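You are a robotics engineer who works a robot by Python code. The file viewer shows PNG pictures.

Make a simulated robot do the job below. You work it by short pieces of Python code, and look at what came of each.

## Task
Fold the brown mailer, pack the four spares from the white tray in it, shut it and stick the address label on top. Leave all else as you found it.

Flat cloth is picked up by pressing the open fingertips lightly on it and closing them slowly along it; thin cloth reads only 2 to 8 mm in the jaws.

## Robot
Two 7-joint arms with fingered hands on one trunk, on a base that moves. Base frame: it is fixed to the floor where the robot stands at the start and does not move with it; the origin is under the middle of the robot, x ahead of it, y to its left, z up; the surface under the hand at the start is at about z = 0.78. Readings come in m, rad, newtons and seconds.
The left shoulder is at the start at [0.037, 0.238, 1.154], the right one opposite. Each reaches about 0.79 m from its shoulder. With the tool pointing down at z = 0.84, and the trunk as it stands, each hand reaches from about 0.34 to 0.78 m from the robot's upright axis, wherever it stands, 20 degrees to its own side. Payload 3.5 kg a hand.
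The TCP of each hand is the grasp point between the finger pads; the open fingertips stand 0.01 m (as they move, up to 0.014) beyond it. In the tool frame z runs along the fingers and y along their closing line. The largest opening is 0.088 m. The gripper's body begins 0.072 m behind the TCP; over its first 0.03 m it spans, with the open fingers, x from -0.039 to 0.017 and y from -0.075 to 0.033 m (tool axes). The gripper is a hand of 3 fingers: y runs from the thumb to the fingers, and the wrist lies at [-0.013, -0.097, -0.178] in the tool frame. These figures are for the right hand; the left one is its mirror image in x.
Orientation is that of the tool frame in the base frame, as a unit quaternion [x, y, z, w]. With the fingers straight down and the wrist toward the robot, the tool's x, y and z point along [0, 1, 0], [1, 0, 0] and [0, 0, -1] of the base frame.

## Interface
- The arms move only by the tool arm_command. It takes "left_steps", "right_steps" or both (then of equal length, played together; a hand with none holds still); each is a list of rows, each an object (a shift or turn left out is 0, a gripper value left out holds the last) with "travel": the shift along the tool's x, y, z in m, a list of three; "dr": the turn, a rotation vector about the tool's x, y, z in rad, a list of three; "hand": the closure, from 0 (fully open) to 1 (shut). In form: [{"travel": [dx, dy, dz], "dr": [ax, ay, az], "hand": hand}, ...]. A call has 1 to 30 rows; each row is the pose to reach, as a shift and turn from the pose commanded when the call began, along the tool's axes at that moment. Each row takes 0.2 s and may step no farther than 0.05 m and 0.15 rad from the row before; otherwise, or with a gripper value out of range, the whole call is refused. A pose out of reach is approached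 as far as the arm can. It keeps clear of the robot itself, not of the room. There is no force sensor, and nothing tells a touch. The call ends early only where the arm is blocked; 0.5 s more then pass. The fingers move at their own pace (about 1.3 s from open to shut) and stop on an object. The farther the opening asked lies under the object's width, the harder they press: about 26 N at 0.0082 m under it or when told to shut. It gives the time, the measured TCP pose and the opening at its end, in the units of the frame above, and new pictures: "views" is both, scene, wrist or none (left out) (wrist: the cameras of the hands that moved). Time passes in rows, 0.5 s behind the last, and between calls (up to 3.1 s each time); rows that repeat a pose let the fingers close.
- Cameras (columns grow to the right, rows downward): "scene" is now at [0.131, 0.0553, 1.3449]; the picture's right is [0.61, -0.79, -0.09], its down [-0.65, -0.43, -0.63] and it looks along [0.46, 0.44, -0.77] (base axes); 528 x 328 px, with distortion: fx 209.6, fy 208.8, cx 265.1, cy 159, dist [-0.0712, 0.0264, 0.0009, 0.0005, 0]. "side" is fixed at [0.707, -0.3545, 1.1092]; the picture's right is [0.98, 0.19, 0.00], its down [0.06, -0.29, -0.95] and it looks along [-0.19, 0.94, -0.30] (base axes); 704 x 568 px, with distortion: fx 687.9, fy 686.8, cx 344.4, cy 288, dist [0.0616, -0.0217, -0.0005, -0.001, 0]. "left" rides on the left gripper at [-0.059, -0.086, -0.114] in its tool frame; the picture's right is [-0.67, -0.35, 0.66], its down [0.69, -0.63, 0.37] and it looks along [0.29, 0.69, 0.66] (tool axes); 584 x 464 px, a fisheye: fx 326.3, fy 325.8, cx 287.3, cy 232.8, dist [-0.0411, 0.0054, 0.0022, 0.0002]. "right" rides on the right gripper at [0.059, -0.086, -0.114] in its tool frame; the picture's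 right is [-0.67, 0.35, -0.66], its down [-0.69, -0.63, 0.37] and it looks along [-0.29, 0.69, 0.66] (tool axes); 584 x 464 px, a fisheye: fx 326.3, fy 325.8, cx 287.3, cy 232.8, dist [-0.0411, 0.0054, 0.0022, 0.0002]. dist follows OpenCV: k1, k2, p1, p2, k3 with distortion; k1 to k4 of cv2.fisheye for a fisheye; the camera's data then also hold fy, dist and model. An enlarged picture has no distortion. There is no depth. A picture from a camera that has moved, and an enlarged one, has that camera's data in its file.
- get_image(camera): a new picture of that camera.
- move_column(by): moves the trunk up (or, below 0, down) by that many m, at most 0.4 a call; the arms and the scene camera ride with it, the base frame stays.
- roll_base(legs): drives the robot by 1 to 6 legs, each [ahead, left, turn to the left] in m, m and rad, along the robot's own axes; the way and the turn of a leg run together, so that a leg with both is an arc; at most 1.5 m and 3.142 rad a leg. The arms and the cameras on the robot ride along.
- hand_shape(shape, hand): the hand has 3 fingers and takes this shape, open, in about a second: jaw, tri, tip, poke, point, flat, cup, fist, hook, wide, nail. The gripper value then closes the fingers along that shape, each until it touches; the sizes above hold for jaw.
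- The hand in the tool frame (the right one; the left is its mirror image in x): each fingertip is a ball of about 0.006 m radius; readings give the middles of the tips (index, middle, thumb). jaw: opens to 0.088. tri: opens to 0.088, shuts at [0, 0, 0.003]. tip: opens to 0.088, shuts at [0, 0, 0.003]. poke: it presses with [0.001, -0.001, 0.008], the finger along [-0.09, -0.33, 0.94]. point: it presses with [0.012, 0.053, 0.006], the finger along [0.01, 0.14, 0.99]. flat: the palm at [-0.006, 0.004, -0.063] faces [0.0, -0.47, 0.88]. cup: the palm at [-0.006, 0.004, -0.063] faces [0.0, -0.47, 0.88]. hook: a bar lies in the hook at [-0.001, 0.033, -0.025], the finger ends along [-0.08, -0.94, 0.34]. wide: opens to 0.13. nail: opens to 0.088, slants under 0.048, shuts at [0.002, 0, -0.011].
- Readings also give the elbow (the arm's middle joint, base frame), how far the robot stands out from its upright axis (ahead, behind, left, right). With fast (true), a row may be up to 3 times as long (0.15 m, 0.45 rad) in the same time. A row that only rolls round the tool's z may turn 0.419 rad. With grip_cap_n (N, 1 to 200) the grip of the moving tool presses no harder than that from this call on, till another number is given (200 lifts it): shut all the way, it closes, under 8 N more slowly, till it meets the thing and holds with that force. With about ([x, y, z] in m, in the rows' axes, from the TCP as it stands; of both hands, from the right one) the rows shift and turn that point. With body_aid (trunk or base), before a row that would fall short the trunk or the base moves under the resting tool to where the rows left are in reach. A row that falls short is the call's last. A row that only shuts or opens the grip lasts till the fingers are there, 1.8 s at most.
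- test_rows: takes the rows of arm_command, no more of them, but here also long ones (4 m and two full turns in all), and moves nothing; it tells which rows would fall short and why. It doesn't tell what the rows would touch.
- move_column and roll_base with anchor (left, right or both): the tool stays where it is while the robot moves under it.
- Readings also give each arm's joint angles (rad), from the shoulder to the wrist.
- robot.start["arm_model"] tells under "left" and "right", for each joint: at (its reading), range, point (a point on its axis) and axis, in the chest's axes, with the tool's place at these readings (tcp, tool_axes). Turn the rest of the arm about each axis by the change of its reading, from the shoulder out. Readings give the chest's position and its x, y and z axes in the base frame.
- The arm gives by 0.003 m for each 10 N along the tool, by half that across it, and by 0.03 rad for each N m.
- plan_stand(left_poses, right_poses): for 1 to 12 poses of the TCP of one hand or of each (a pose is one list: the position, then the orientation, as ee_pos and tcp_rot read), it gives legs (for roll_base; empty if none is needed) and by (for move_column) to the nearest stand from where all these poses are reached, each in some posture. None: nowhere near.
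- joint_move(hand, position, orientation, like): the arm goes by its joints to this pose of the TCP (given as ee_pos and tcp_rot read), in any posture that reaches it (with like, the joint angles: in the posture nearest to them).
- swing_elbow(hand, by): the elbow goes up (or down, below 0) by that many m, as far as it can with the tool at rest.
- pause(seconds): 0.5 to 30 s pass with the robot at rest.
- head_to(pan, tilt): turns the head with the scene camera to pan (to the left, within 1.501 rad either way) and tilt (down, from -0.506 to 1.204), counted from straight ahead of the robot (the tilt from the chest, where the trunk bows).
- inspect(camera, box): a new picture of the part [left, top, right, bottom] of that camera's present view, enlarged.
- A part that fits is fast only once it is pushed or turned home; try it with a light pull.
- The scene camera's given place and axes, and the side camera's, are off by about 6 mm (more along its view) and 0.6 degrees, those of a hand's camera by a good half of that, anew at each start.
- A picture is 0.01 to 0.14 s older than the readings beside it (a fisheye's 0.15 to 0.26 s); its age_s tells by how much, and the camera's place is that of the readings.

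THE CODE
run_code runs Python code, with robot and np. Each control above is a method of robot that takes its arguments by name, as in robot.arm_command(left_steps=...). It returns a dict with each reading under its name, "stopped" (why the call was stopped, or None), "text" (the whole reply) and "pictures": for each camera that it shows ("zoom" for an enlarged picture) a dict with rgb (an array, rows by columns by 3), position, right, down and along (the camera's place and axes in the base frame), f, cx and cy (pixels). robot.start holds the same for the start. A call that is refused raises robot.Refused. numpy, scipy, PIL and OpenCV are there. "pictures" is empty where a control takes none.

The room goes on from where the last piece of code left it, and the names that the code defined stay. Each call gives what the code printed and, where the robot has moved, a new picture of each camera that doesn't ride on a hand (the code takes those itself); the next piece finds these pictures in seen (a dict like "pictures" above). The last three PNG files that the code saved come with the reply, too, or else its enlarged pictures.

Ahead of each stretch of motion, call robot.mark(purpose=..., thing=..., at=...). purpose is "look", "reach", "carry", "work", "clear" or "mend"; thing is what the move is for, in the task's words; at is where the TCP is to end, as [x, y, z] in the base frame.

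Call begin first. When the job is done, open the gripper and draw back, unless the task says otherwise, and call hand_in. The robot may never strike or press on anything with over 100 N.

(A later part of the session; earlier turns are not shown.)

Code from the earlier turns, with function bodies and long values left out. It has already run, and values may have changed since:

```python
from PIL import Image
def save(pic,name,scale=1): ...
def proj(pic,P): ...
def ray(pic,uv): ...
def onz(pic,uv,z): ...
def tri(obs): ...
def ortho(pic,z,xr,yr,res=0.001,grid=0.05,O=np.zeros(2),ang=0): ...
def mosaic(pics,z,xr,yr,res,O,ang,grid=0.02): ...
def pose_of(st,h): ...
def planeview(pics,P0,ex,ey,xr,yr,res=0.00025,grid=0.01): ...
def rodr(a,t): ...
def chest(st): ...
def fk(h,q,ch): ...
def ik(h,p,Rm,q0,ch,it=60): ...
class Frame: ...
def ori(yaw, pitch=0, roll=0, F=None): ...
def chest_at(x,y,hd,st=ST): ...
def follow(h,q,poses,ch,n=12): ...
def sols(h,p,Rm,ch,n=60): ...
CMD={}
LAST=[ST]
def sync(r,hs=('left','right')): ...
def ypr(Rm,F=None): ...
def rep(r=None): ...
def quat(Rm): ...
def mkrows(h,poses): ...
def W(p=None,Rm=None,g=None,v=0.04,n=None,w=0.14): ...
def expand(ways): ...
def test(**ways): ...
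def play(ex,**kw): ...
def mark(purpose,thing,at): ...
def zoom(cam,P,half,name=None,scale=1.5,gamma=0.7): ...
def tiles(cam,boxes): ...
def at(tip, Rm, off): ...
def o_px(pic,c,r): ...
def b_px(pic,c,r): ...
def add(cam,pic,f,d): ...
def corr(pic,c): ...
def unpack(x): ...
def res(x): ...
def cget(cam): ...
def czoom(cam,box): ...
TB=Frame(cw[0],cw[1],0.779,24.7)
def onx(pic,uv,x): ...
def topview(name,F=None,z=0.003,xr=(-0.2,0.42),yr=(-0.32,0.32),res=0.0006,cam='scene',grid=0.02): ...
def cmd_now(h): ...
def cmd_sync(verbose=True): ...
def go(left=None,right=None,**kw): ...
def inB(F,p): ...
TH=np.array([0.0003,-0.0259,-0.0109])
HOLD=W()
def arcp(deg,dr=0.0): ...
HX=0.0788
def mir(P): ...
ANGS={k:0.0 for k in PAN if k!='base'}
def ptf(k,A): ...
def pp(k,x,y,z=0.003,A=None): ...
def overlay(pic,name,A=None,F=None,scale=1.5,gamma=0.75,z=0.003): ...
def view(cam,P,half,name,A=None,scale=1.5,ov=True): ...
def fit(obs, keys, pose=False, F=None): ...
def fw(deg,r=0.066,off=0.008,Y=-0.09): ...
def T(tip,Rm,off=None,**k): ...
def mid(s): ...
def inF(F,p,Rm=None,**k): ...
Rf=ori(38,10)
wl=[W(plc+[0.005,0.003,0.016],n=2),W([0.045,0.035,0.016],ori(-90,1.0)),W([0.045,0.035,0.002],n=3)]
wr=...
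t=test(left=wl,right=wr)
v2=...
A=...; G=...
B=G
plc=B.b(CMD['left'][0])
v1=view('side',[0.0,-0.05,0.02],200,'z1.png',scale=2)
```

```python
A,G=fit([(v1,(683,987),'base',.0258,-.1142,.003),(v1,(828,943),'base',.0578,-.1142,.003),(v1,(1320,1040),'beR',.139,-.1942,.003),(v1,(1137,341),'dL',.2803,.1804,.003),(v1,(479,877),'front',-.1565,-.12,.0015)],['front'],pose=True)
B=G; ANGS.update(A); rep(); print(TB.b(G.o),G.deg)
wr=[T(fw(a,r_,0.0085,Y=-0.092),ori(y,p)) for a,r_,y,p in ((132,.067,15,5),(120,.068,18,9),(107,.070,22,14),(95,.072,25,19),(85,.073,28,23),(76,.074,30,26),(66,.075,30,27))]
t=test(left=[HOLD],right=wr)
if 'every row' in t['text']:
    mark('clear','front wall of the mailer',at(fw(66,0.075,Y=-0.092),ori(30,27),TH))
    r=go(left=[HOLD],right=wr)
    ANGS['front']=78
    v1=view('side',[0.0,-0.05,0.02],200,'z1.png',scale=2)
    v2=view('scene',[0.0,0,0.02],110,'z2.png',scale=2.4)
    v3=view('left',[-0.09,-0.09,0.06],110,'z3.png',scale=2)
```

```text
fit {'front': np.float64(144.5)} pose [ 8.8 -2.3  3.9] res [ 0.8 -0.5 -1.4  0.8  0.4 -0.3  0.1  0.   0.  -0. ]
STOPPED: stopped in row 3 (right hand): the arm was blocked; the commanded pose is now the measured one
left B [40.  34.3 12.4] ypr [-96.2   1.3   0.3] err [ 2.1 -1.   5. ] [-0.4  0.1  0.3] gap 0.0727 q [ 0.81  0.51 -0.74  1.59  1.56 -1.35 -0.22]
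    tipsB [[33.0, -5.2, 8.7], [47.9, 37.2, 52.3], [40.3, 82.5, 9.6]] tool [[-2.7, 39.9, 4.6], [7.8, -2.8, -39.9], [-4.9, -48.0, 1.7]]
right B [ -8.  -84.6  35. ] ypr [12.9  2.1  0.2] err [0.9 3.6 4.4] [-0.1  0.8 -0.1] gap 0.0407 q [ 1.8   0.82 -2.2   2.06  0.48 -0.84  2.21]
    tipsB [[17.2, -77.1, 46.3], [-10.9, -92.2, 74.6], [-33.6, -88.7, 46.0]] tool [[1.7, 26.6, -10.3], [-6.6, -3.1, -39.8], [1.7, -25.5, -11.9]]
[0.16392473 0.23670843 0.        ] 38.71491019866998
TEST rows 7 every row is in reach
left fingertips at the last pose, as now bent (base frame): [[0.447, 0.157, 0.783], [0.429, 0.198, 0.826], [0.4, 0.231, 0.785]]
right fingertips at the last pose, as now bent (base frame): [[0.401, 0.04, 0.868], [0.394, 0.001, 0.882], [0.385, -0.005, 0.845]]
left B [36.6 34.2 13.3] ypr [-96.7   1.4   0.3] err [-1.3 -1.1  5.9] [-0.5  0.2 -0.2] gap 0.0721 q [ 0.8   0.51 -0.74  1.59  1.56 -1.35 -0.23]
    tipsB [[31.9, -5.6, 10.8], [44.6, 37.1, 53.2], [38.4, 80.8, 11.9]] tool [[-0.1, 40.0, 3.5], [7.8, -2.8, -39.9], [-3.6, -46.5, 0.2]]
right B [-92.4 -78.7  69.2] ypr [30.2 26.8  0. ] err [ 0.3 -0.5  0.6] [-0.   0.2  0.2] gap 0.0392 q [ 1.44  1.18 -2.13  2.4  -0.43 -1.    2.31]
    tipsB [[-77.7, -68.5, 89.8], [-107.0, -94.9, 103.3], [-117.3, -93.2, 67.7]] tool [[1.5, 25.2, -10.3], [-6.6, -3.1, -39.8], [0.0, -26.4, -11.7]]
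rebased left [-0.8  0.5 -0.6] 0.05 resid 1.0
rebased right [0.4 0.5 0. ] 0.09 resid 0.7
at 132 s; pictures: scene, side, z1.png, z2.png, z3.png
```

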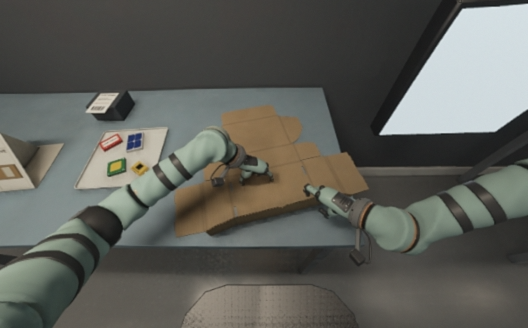

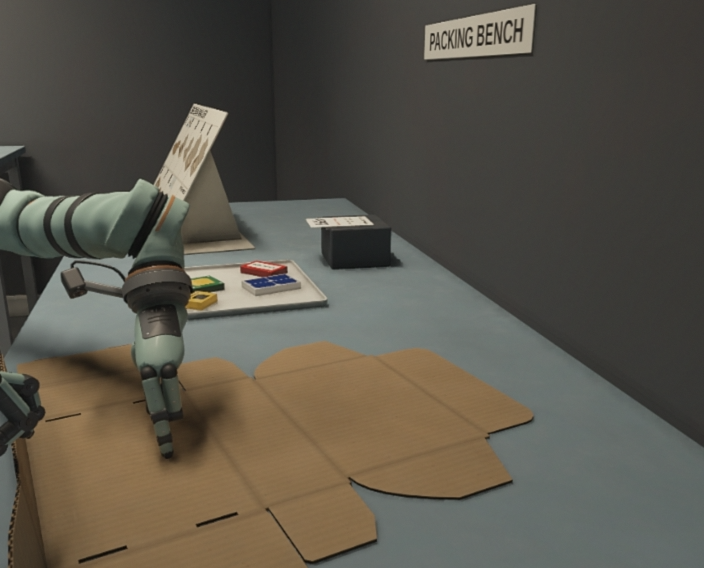

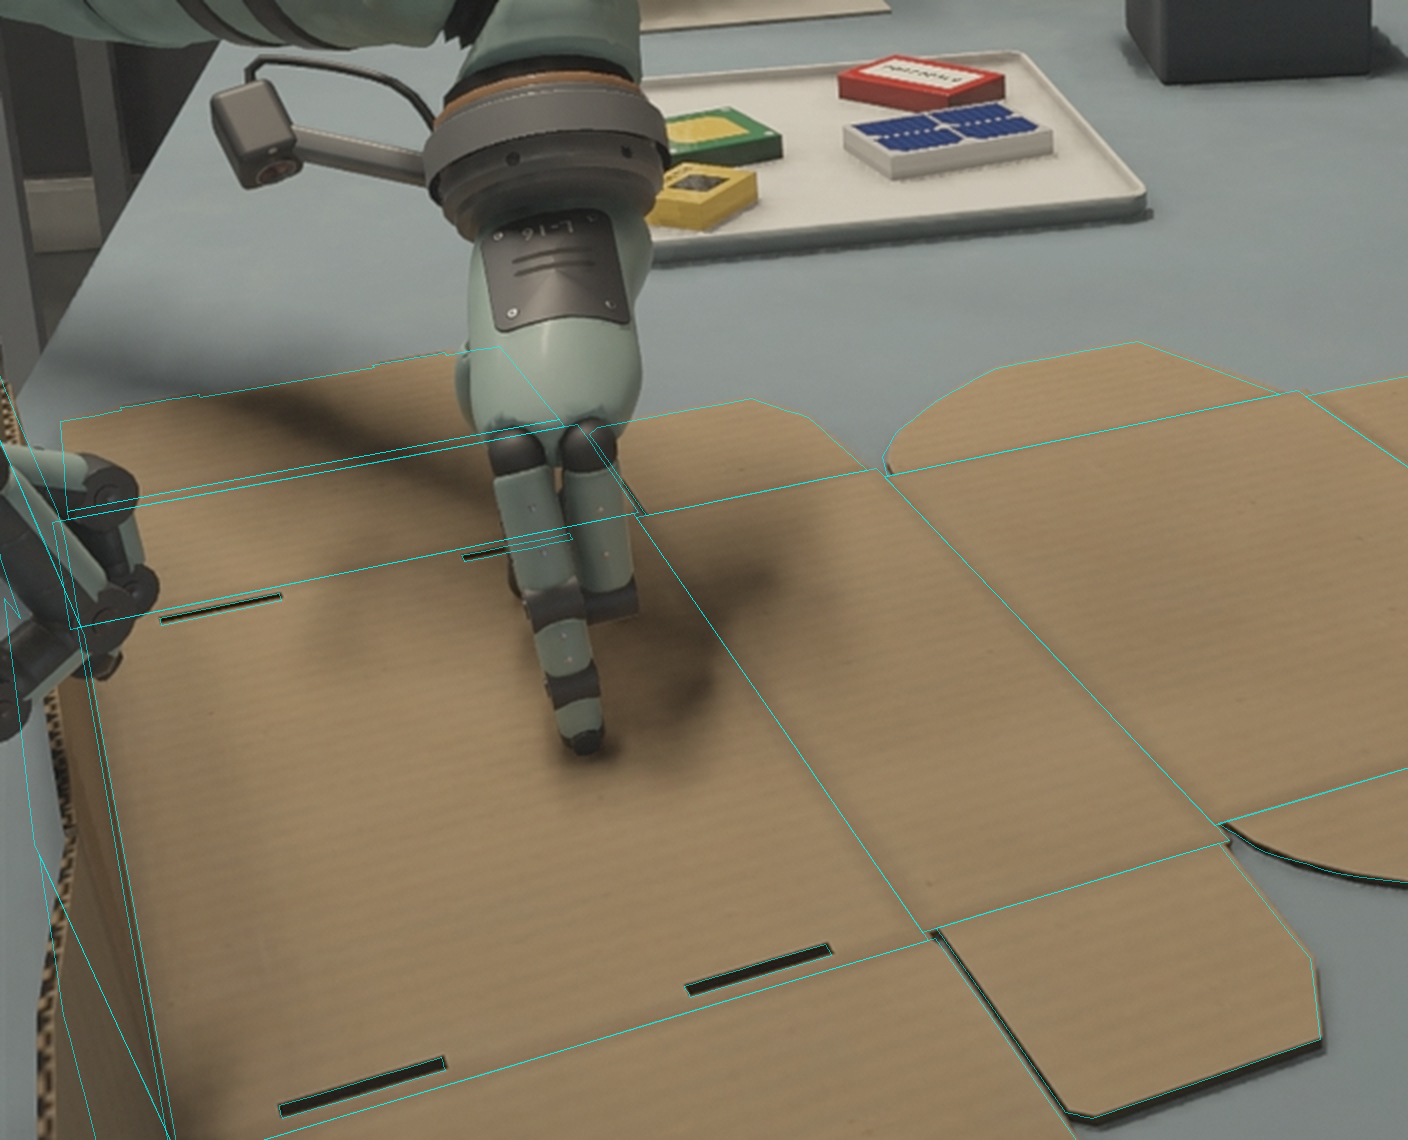

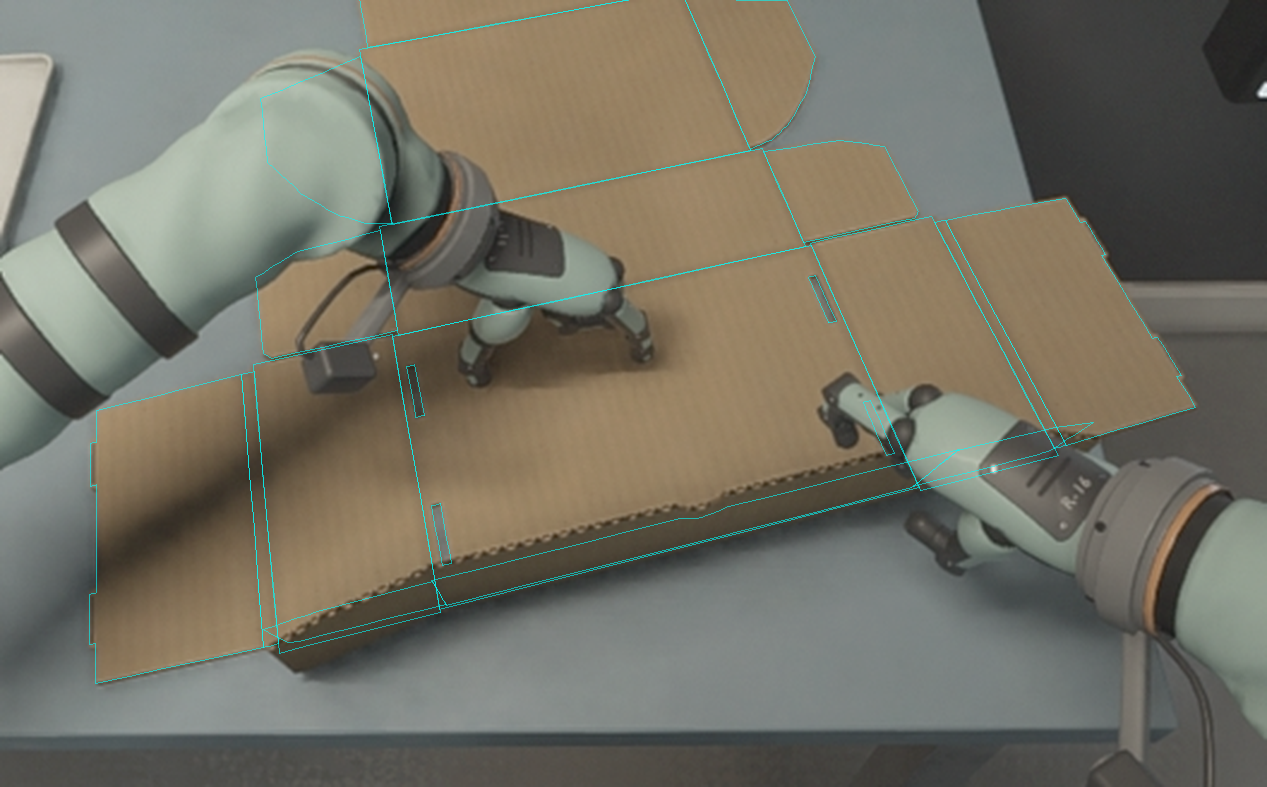

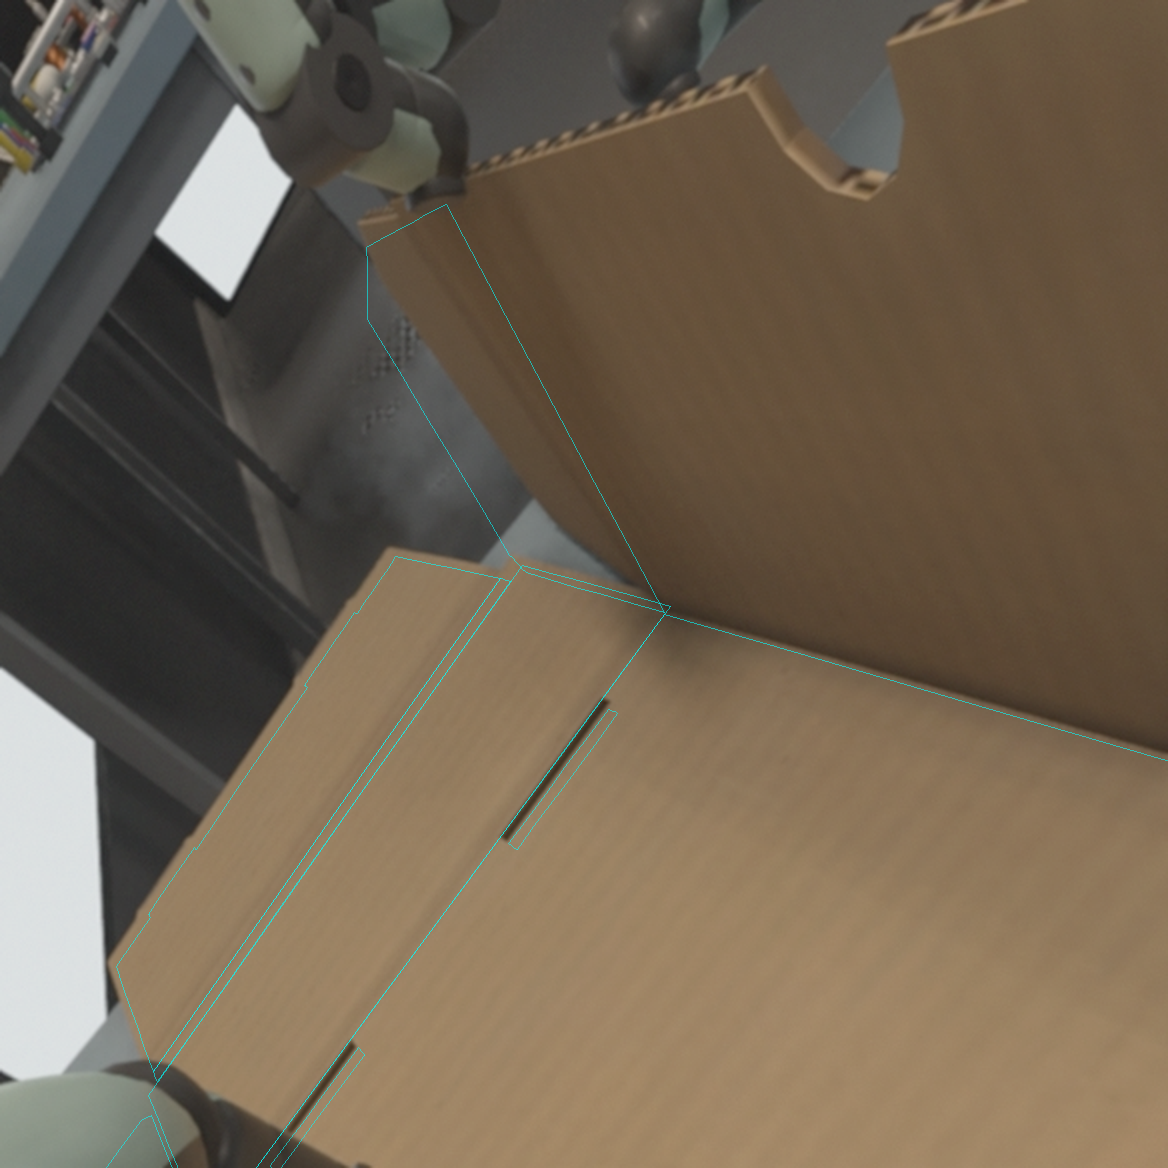

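```python
ANGS['front']=85; ANGS['feL']=ANGS['feR']=-18
A,G=fit([(v2,(432,570),'front',-.1565,.12,.0015),(v2,(296,671),'feL',-.086,.1942,.0),(v2,(272,646),'feL',-.139,.1942,.0015),(v2,(720,495),'front',-.1565,-.011,.0015)],['front','feL'])
ANGS.update(A); ANGS['feR']=ANGS['feL']
v2=view('scene',[-0.05,0,0.02],100,'z2.png',scale=2.4)
v3=view('right',[-0.09,-0.10,0.05],200,'z3.png',scale=2)
v1=view('side',[0.035,-0.005,0.01],60,'z1.png',scale=1.2,ov=False)
```

```text
fit {'front': np.float64(83.0), 'feL': np.float64(-8.7)} pose [] res [-1.1 -0.7 -0.7  0.3 -2.1  0.4  2.1  0.1]
at 135 s; pictures: z2.png, z3.png, z1.png
```

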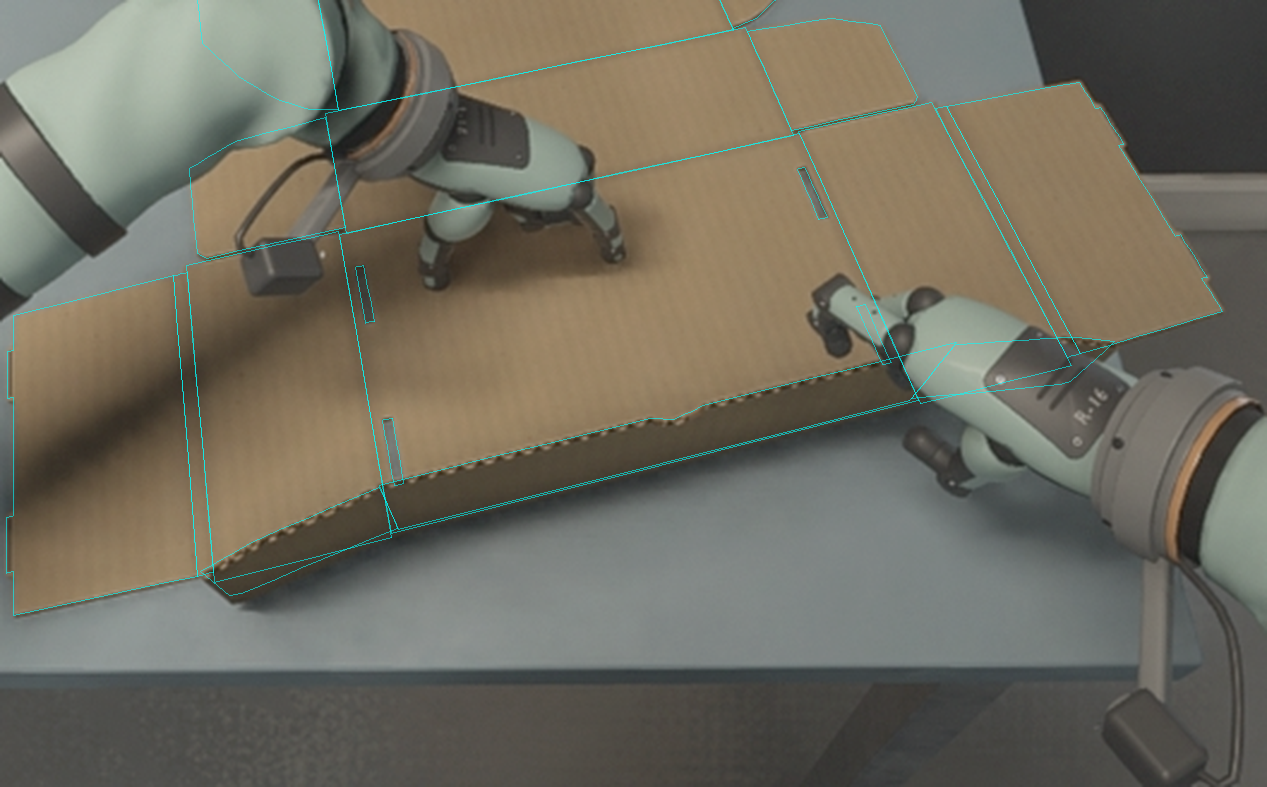

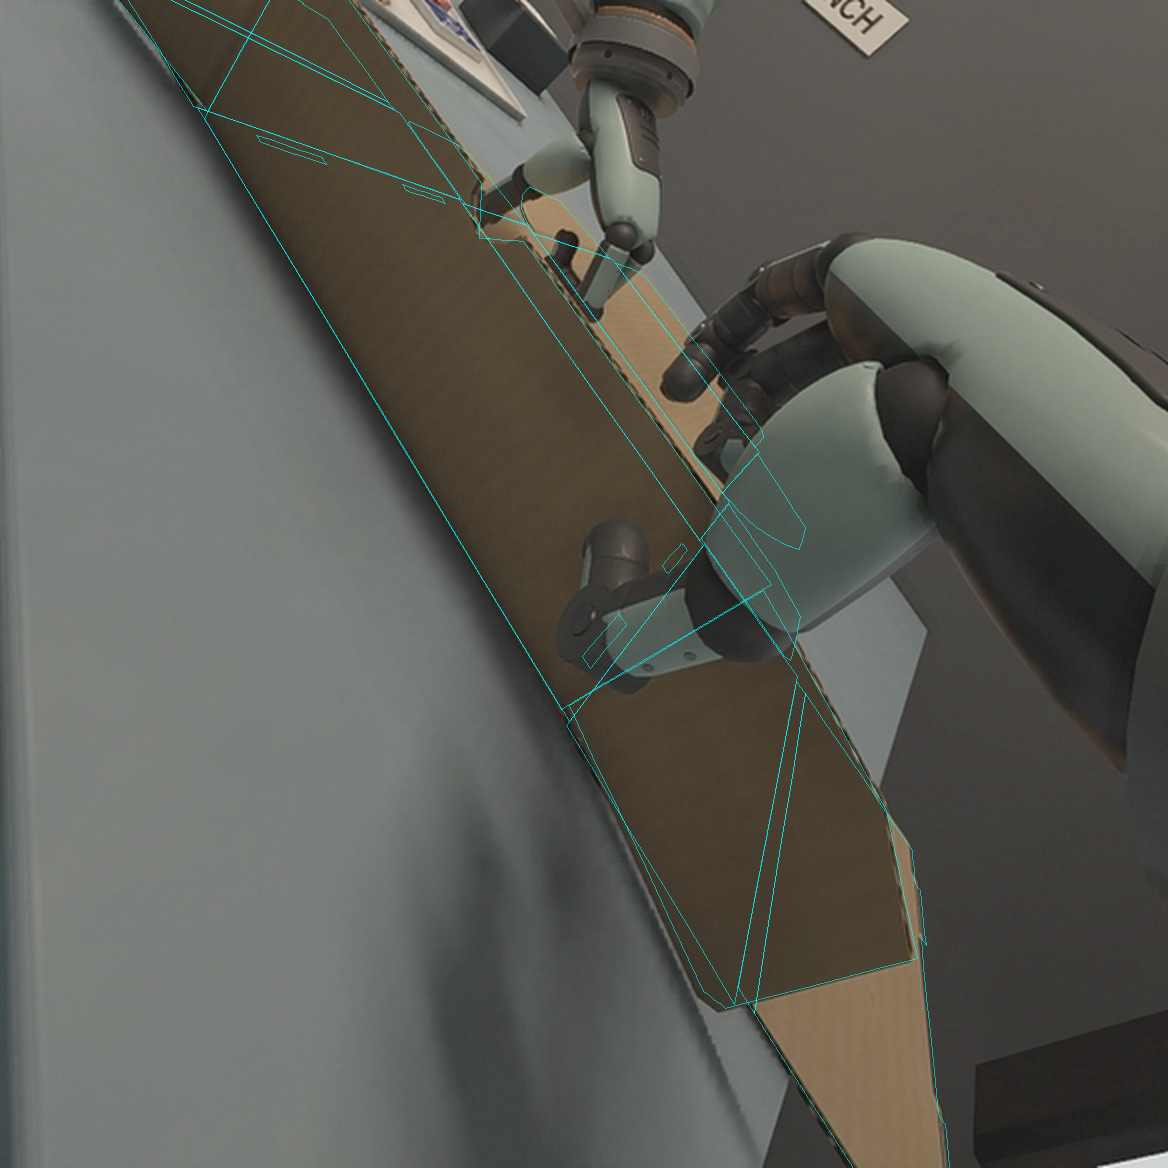

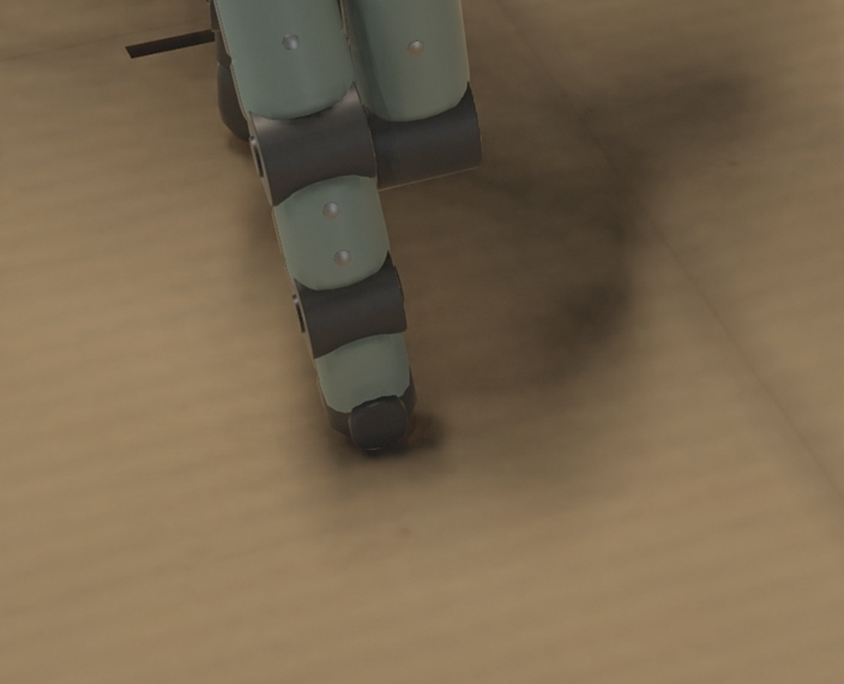

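```python
def earp(k,phi,r,h=0.063,off=0.0068,**ov):
    A=dict(ANGS); A[k]=phi; A.update(ov); sx=-1 if k[0]=='f' else 1; sy=1 if k[-1]=='L' else -1
    return pp(k,sx*(HX+h),sy*(0.12+r),-off,A)
plc=B.b(CMD['left'][0])
wl=[W([0.037,0.034,0.003],ori(-95,1.0))]
wr=[T([-0.112,-0.14,0.069],ori(36,29)),T(earp('feR',-18,0.05),ori(40,30))]
wr+=[T(earp('feR',a,r_,h),ori(y,30)) for a,r_,h,y in ((0,.05,.063,42),(20,.048,.063,46),(42,.045,.062,52),(64,.042,.061,58),(86,.040,.060,64),(103,.042,.059,68),(116,.046,.059,70),(126,.051,.058,72))]
t=test(left=wl,right=wr); print([np.round(B.b(w['p']+w['R']@TH)*1000).tolist() for w in wr])
```

```text
TEST rows 11 every row is in reach
left fingertips at the last pose, as now bent (base frame): [[0.449, 0.156, 0.779], [0.43, 0.197, 0.822], [0.398, 0.226, 0.78]]
right fingertips at the last pose, as now bent (base frame): [[0.431, 0.082, 0.868], [0.453, 0.048, 0.88], [0.448, 0.04, 0.845]]
[[-112.0, -140.0, 69.0], [-110.0, -165.0, 61.0], [-95.0, -170.0, 63.0], [-78.0, -168.0, 65.0], [-63.0, -159.0, 66.0], [-52.0, -146.0, 66.0], [-47.0, -131.0, 66.0], [-44.0, -119.0, 65.0], [-41.0, -107.0, 66.0], [-40.0, -97.0, 65.0]]
at 137 s; pictures: scene, side
```

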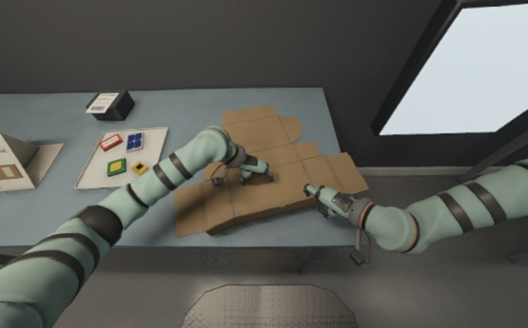

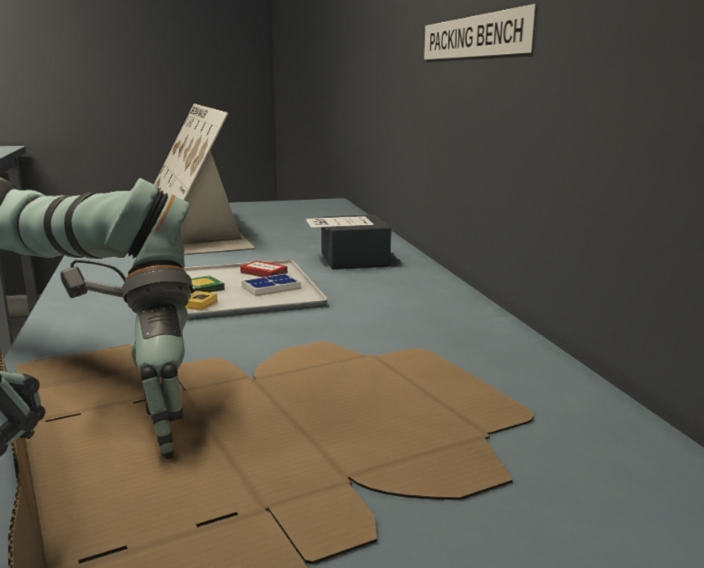

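```python
mark('work','right front ear of the mailer',B.b(wr[-1]['p']))
r=go(left=wl,right=wr)
ANGS['feR']=126
v2=view('scene',[-0.05,-0.05,0.02],70,'z2.png',scale=2.4)
v3=view('left',[-0.06,-0.10,0.04],110,'z3.png',scale=2)
v1=view('side',[-0.03,-0.05,0.03],150,'z1.png',scale=1.8)
```

```text
left B [38.7 32.7 13.9] ypr [-94.4   2.7   0.6] err [ 1.7 -1.3 10.9] [-1.7 -0.5  0.6] gap 0.0789 q [ 0.79  0.52 -0.72  1.59  1.54 -1.32 -0.22]
    tipsB [[36.7, 2.9, 10.8], [46.4, 36.8, 53.7], [42.5, 82.8, 11.1]] tool [[0.3, 29.7, 4.5], [7.8, -2.8, -39.9], [0.0, -50.3, 0.4]]
right B [-35.5 -77.   68.1] ypr [71.8 29.2  0.1] err [-4.3 -6.7 -0.1] [-0.7  0.4 -0.2] gap 0.0405 q [ 0.74  1.02 -0.92  1.8  -1.14  0.77  1.64]
    tipsB [[-31.6, -60.4, 89.4], [-36.1, -100.1, 101.3], [-46.1, -104.9, 63.8]] tool [[1.5, 25.2, -10.3], [-6.6, -3.1, -39.8], [1.3, -28.1, -10.8]]
rebased left [-2.1 -4.6  0.2] 0.24 resid 12.2
rebased right [0.9 1.3 1.6] 0.06 resid 4.8
at 143 s; pictures: scene, side, z2.png, z3.png, z1.png
```

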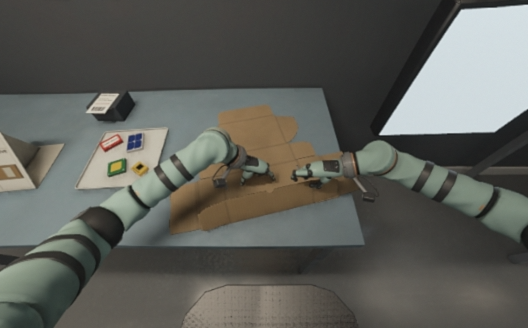

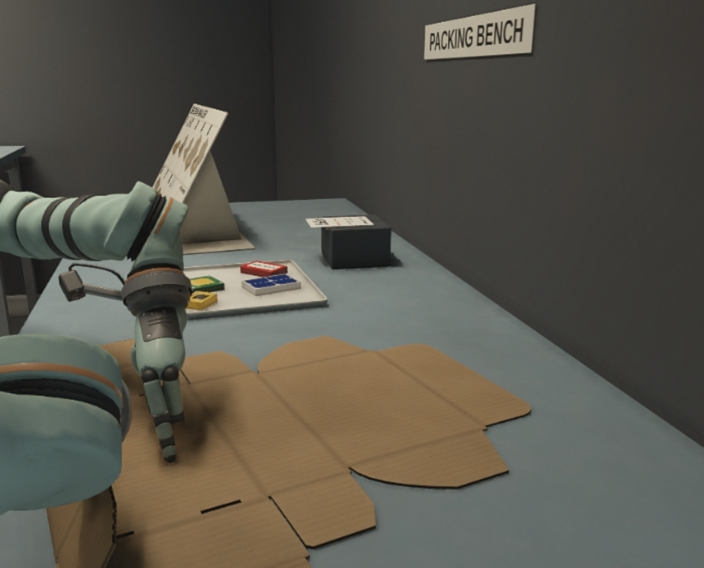

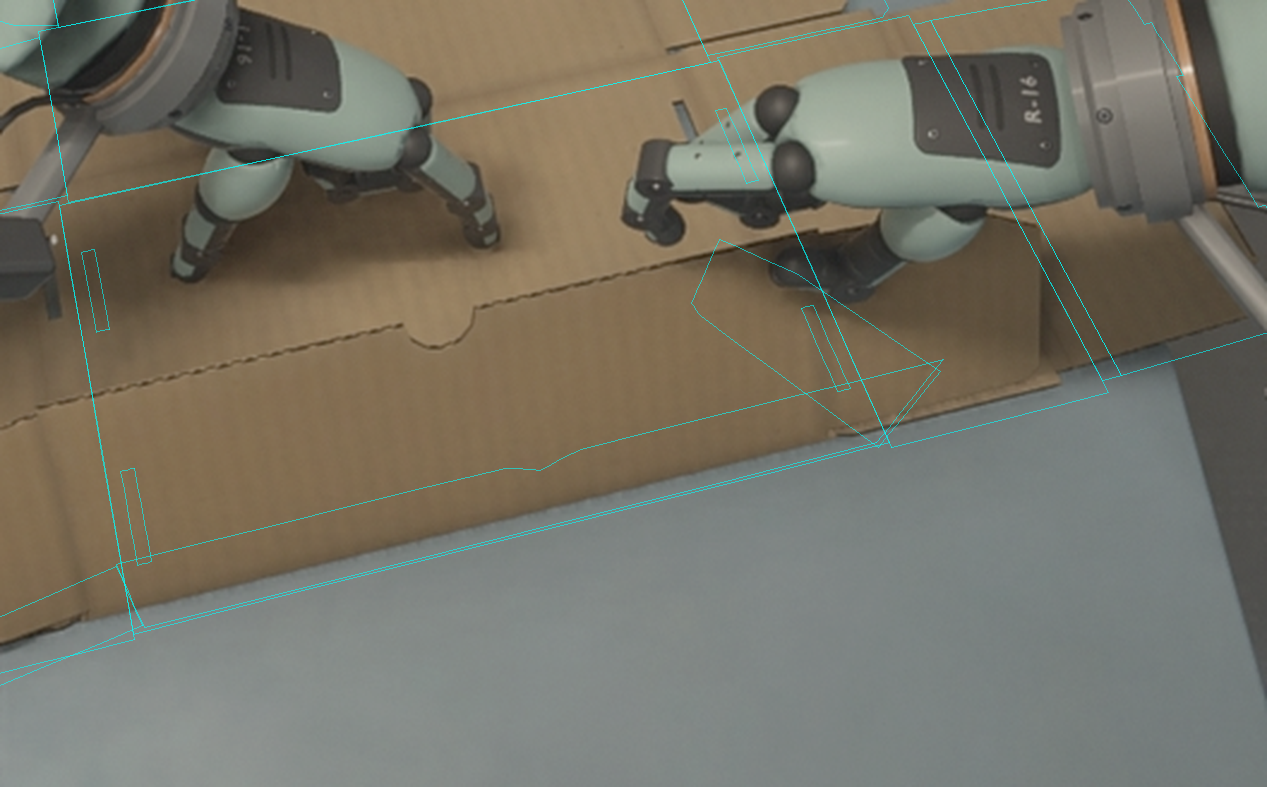

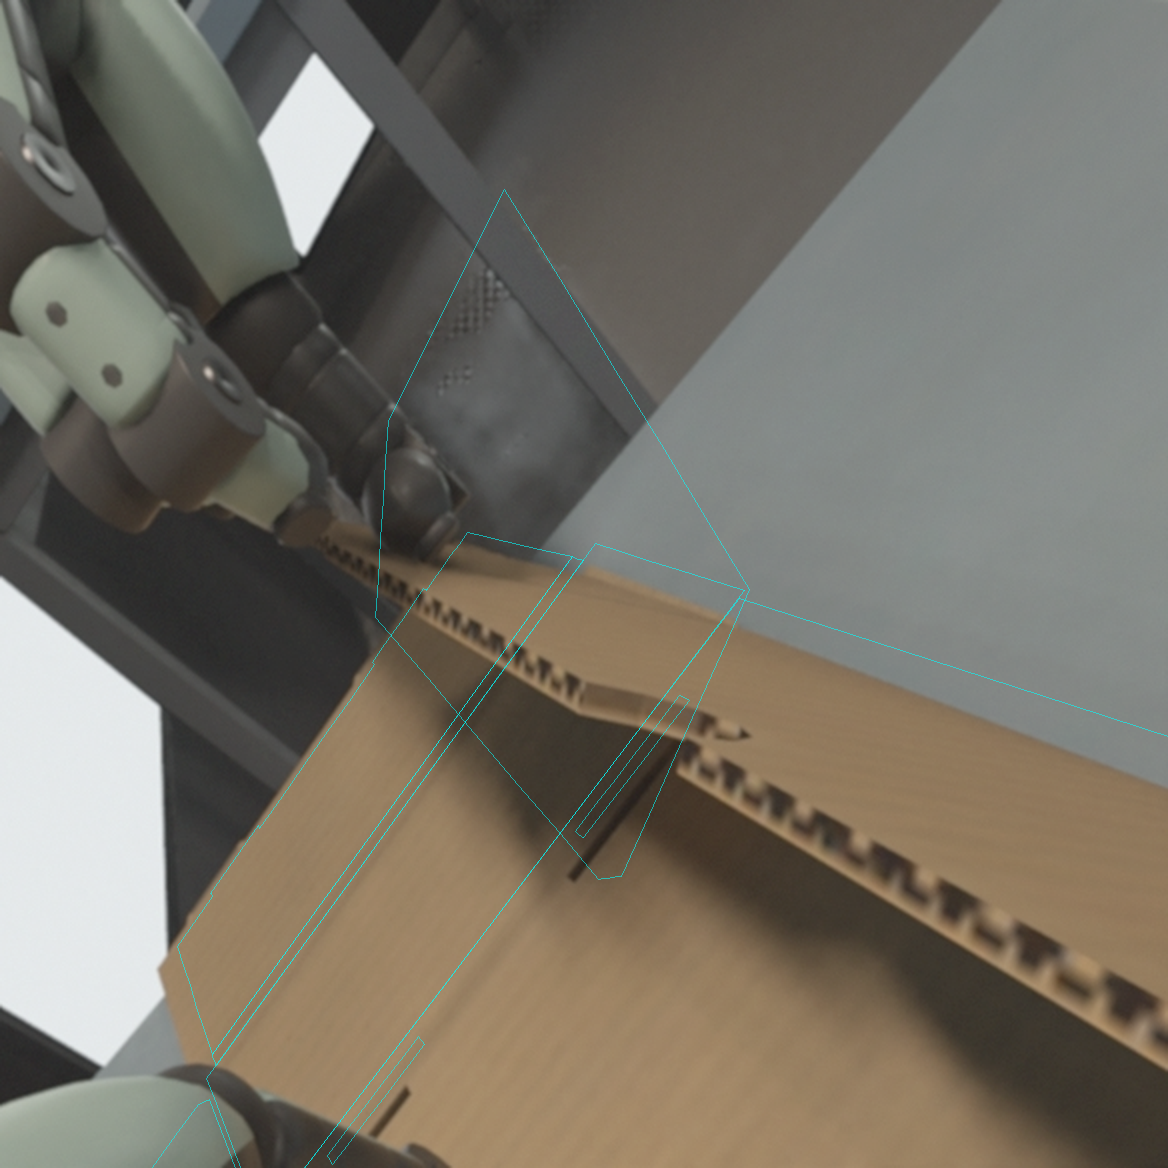

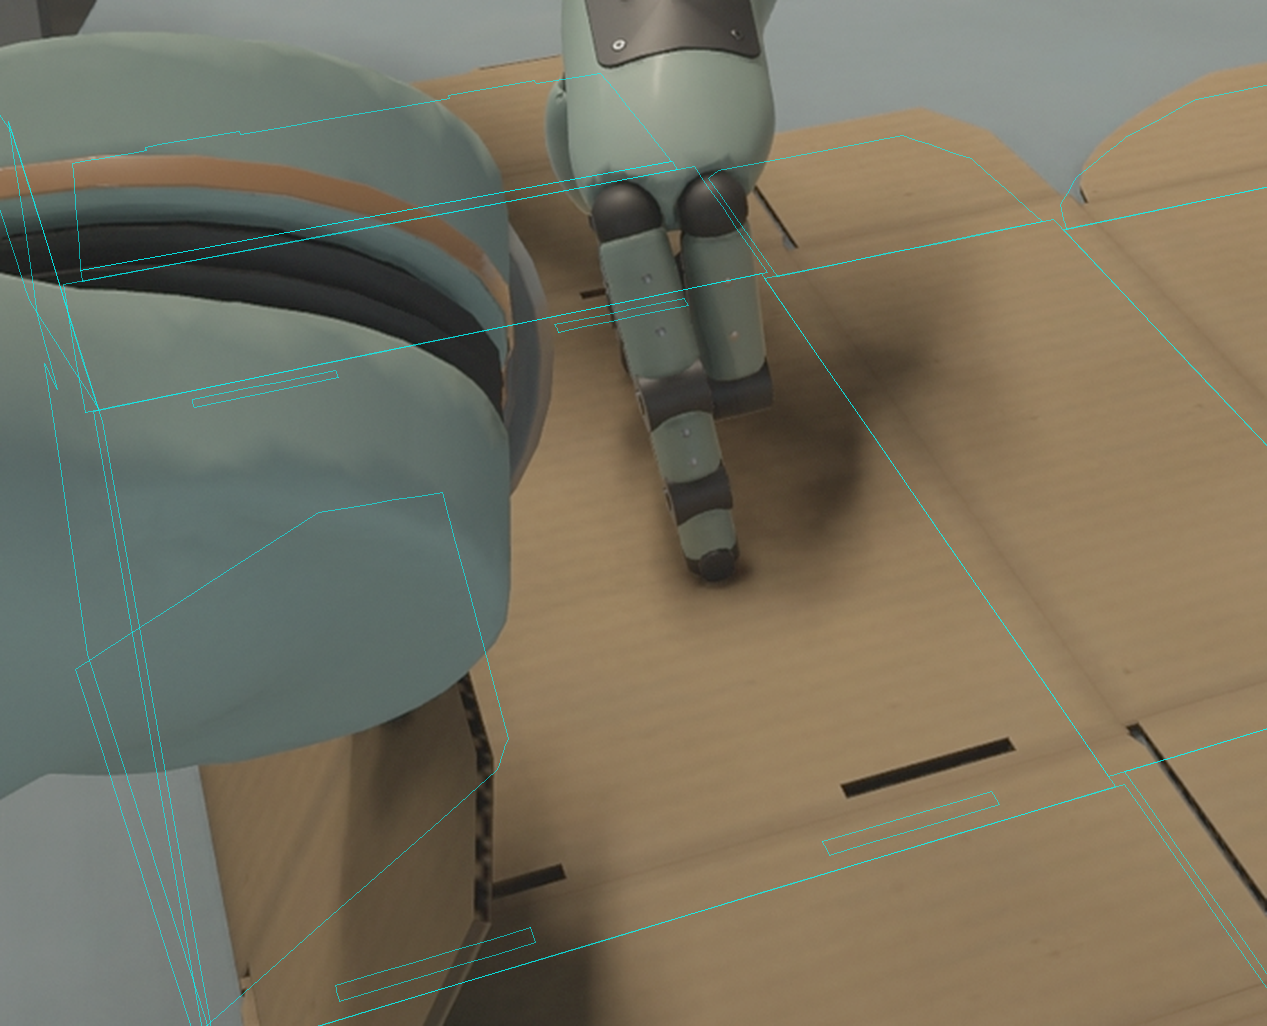

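```python
def settle():
    r=robot.pause(seconds=0.5); LAST[0]=r; cmd_sync(); rep(r)
settle()
A,G=fit([(v1,(842,786),'base',.0258,-.1142,.003),(v1,(1008,738),'base',.0578,-.1142,.003),(v1,(581,293),'base',.0258,.1186,.003),(v1,(920,108),'beL',.139,.1942,.003),(v2,(474,308),'front',-.1565,-.011,.0015),(v2,(1040,226),'feR',-.139,-.1942,.0015),(v2,(1058,380),'sR',-.0805,-.2,.003)],['front','feR'],pose=True)
```

```text
rebased left [ 1.8  4.3 -0.3] 0.21 resid 1.0
rebased right [-0.8 -1.4 -1.7] 0.08 resid 0.7
left B [38.8 32.8 11.3] ypr [-95.    1.1   0. ] err [ 2.1 -1.   8.4] [-0. -0.  0.] gap 0.0752 q [ 0.8   0.51 -0.74  1.58  1.54 -1.34 -0.2 ]
    tipsB [[35.0, -11.5, 8.8], [46.8, 35.6, 51.1], [43.3, 84.1, 9.8]] tool [[0.1, 44.4, 3.3], [7.8, -2.8, -39.9], [0.1, -51.6, 0.5]]
right B [-34.4 -71.3  67.7] ypr [71.9 29.8 -0. ] err [-3.4 -0.9 -0.4] [-0.3  0.1 -0.1] gap 0.0388 q [ 0.74  1.   -0.92  1.79 -1.14  0.76  1.63]
    tipsB [[-30.7, -55.0, 89.2], [-35.1, -94.7, 100.7], [-46.3, -97.0, 64.3]] tool [[1.5, 25.2, -10.3], [-6.6, -3.1, -39.8], [3.3, -26.0, -11.0]]
fit {'front': np.float64(119.7), 'feR': np.float64(-0.4)} pose [ 8.8 14.9 -0.3] res [ 1.  -0.5 -0.3  0.2 -0.3  0.4  0.   2.6  0.1 -0.1 -0.4  0.5 -1.1  0.8]
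at 146 s; pictures: scene, side
```

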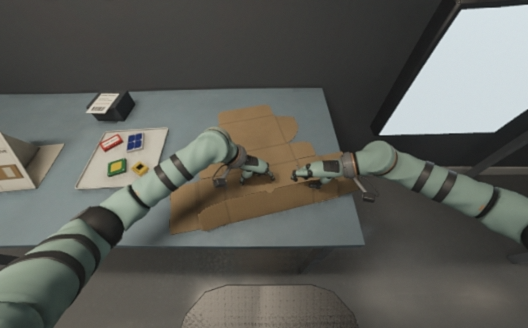

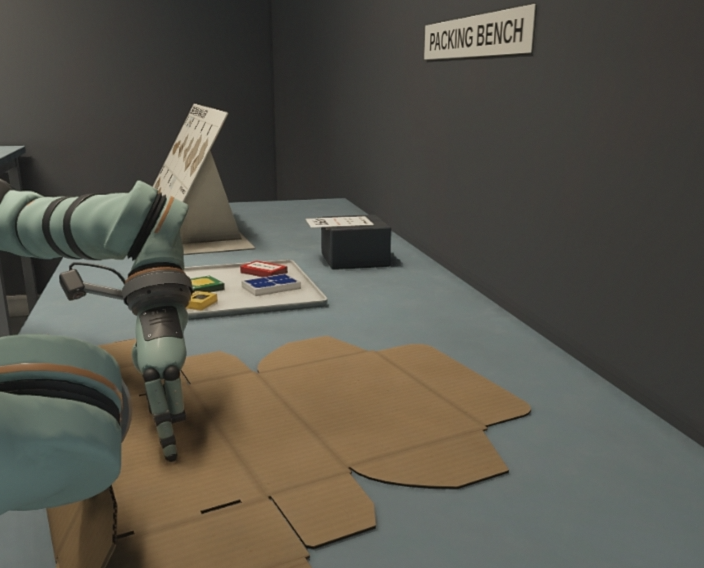

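```python
for i in range(6):
    r=robot.pause(seconds=0.5); LAST[0]=r
    print(r['clock'],np.round(B.b(r['left_ee_pos'])*1000,1),r['left_finger_gap'],np.round(np.array(r['left_fingertips'])*1000,1)[[0,2]].tolist(),'|',np.round(B.b(r['right_ee_pos'])*1000,1),r['right_finger_gap'],np.round(np.array(r['right_fingertips'])*1000,1)[[0,2]].tolist())
ims=[]
for i in range(3):
    z=zoom('side',B.w([0.035,-0.005,0.01]),60); ims.append(z['rgb'][100:,200:560]); r=robot.pause(seconds=0.5)
Image.fromarray((255*(np.hstack(ims)/255.)**0.7).astype(np.uint8)).save('z1.png')
```

```text
148.8 [38.7 32.9 11.3] 0.0736 [[0.1, 44.4, 3.3], [0.0, -50.2, 0.3]] | [-34.4 -71.3  67.8] 0.0397 [[1.5, 25.2, -10.3], [3.8, -25.7, -12.0]]
149.5 [38.7 33.  11.3] 0.0736 [[0.1, 44.4, 3.3], [0.0, -50.2, 0.3]] | [-34.5 -71.1  67.7] 0.0394 [[1.5, 25.2, -10.3], [1.9, -26.0, -11.2]]
150.1 [38.6 32.2 11.5] 0.074 [[0.1, 44.4, 3.3], [-1.0, -50.5, -0.6]] | [-34.4 -71.3  67.7] 0.0407 [[1.5, 25.2, -10.3], [2.3, -26.0, -11.9]]
150.8 [38.8 32.6 11.4] 0.0733 [[0.1, 44.4, 3.3], [-1.0, -50.5, -0.6]] | [-34.2 -71.4  67.8] 0.0395 [[1.5, 25.2, -10.3], [4.3, -25.4, -12.5]]
151.4 [39.1 32.6 11.4] 0.0717 [[-1.1, 43.7, 2.9], [-1.0, -50.5, -0.6]] | [-34.4 -71.3  67.9] 0.0403 [[1.5, 25.2, -10.3], [2.6, -25.6, -11.8]]
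152.0 [39.1 32.7 11.4] 0.0717 [[-1.1, 43.7, 2.9], [-1.0, -50.5, -0.6]] | [-34.3 -71.5  67.9] 0.0396 [[1.5, 25.2, -10.3], [3.3, -26.5, -11.1]]
at 155 s; pictures: scene, side, z1.png
```

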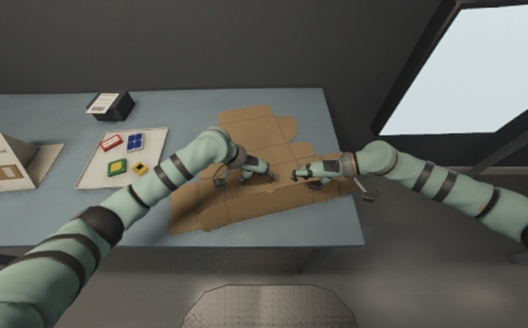

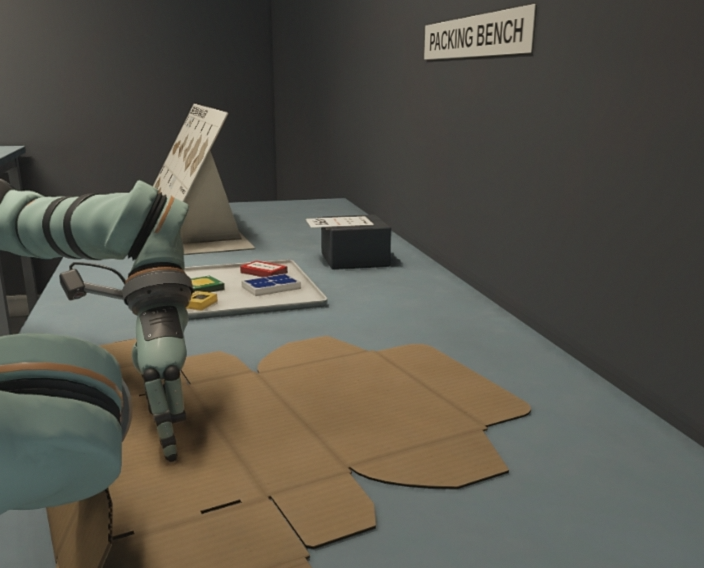

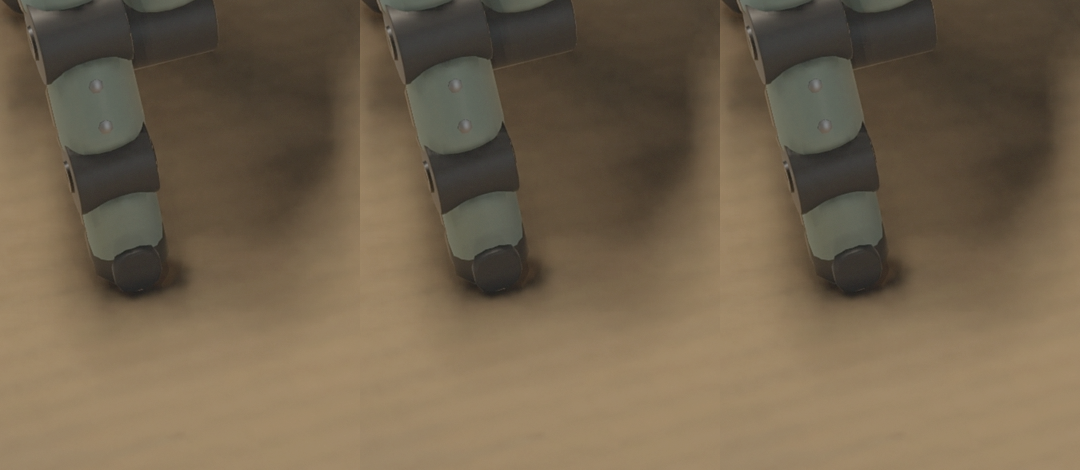

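```python
v2=view('scene',[0.0,0,0.02],110,'z2.png',scale=2.4,ov=False)
B=G; ANGS.update(A); ANGS['feR']=0; overlay(v2,'z2.png',scale=2.4); rep(); print(TB.b(B.o),B.deg)
XE=0.112
for yw in (75,65,55):
    Re=ori(yw,11)
    wr=[T(fw(a,r_,0.009,Y=-0.108),ori(y,30)) for a,r_,y in ((108,.068,72),(96,.070,71),(85,.072,70),(75,.073,70))]
    wr+=[T([-0.10,-0.125,0.10],ori(70,28)),T([0.0,-0.19,0.10],ori(70,20)),T([XE,-0.212,0.035],Re),T([XE,-0.208,0.008],Re),T([XE,-0.197,0.008],Re,v=0.004)]
    t=test(left=[HOLD],right=wr)
```

```text
left B [30.2 18.  11.4] ypr [-94.6   1.    0.1] err [ 2.4 -1.   8.5] [ 0.1 -0.1  0.1] gap 0.0717 q [ 0.8   0.51 -0.74  1.58  1.54 -1.34 -0.2 ]
    tipsB [[25.6, -25.5, 9.2], [38.2, 20.8, 51.3], [33.3, 68.4, 11.1]] tool [[-1.1, 43.7, 2.9], [7.8, -2.8, -39.9], [-1.0, -50.5, -0.6]]
right B [-42.7 -86.5  67.9] ypr [72.  29.8 -0.1] err [-3.2 -1.1 -0.2] [-0.3 -0.  -0.2] gap 0.0396 q [ 0.74  1.   -0.92  1.79 -1.14  0.76  1.64]
    tipsB [[-39.0, -70.1, 89.4], [-43.4, -109.9, 100.9], [-54.6, -112.6, 64.4]] tool [[1.5, 25.2, -10.3], [-6.6, -3.1, -39.8], [3.3, -26.5, -11.1]]
[0.16889052 0.25326763 0.        ] 38.454428622101645
TEST rows 16 every row is in reach
left fingertips at the last pose, as now bent (base frame): [[0.451, 0.154, 0.78], [0.43, 0.197, 0.822], [0.398, 0.231, 0.781]]
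right fingertips at the last pose, as now bent (base frame): [[0.605, 0.119, 0.796], [0.626, 0.092, 0.82], [0.625, 0.071, 0.788]]
TEST rows 16 every row is in reach
left fingertips at the last pose, as now bent (base frame): [[0.451, 0.154, 0.78], [0.43, 0.197, 0.822], [0.398, 0.231, 0.781]]
right fingertips at the last pose, as now bent (base frame): [[0.614, 0.122, 0.796], [0.629, 0.091, 0.82], [0.625, 0.072, 0.788]]
TEST rows 16 every row is in reach
left fingertips at the last pose, as now bent (base frame): [[0.451, 0.154, 0.78], [0.43, 0.197, 0.822], [0.398, 0.231, 0.781]]
right fingertips at the last pose, as now bent (base frame): [[0.622, 0.123, 0.796], [0.632, 0.091, 0.82], [0.624, 0.072, 0.788]]
at 158 s; pictures: scene, side, z2.png
```

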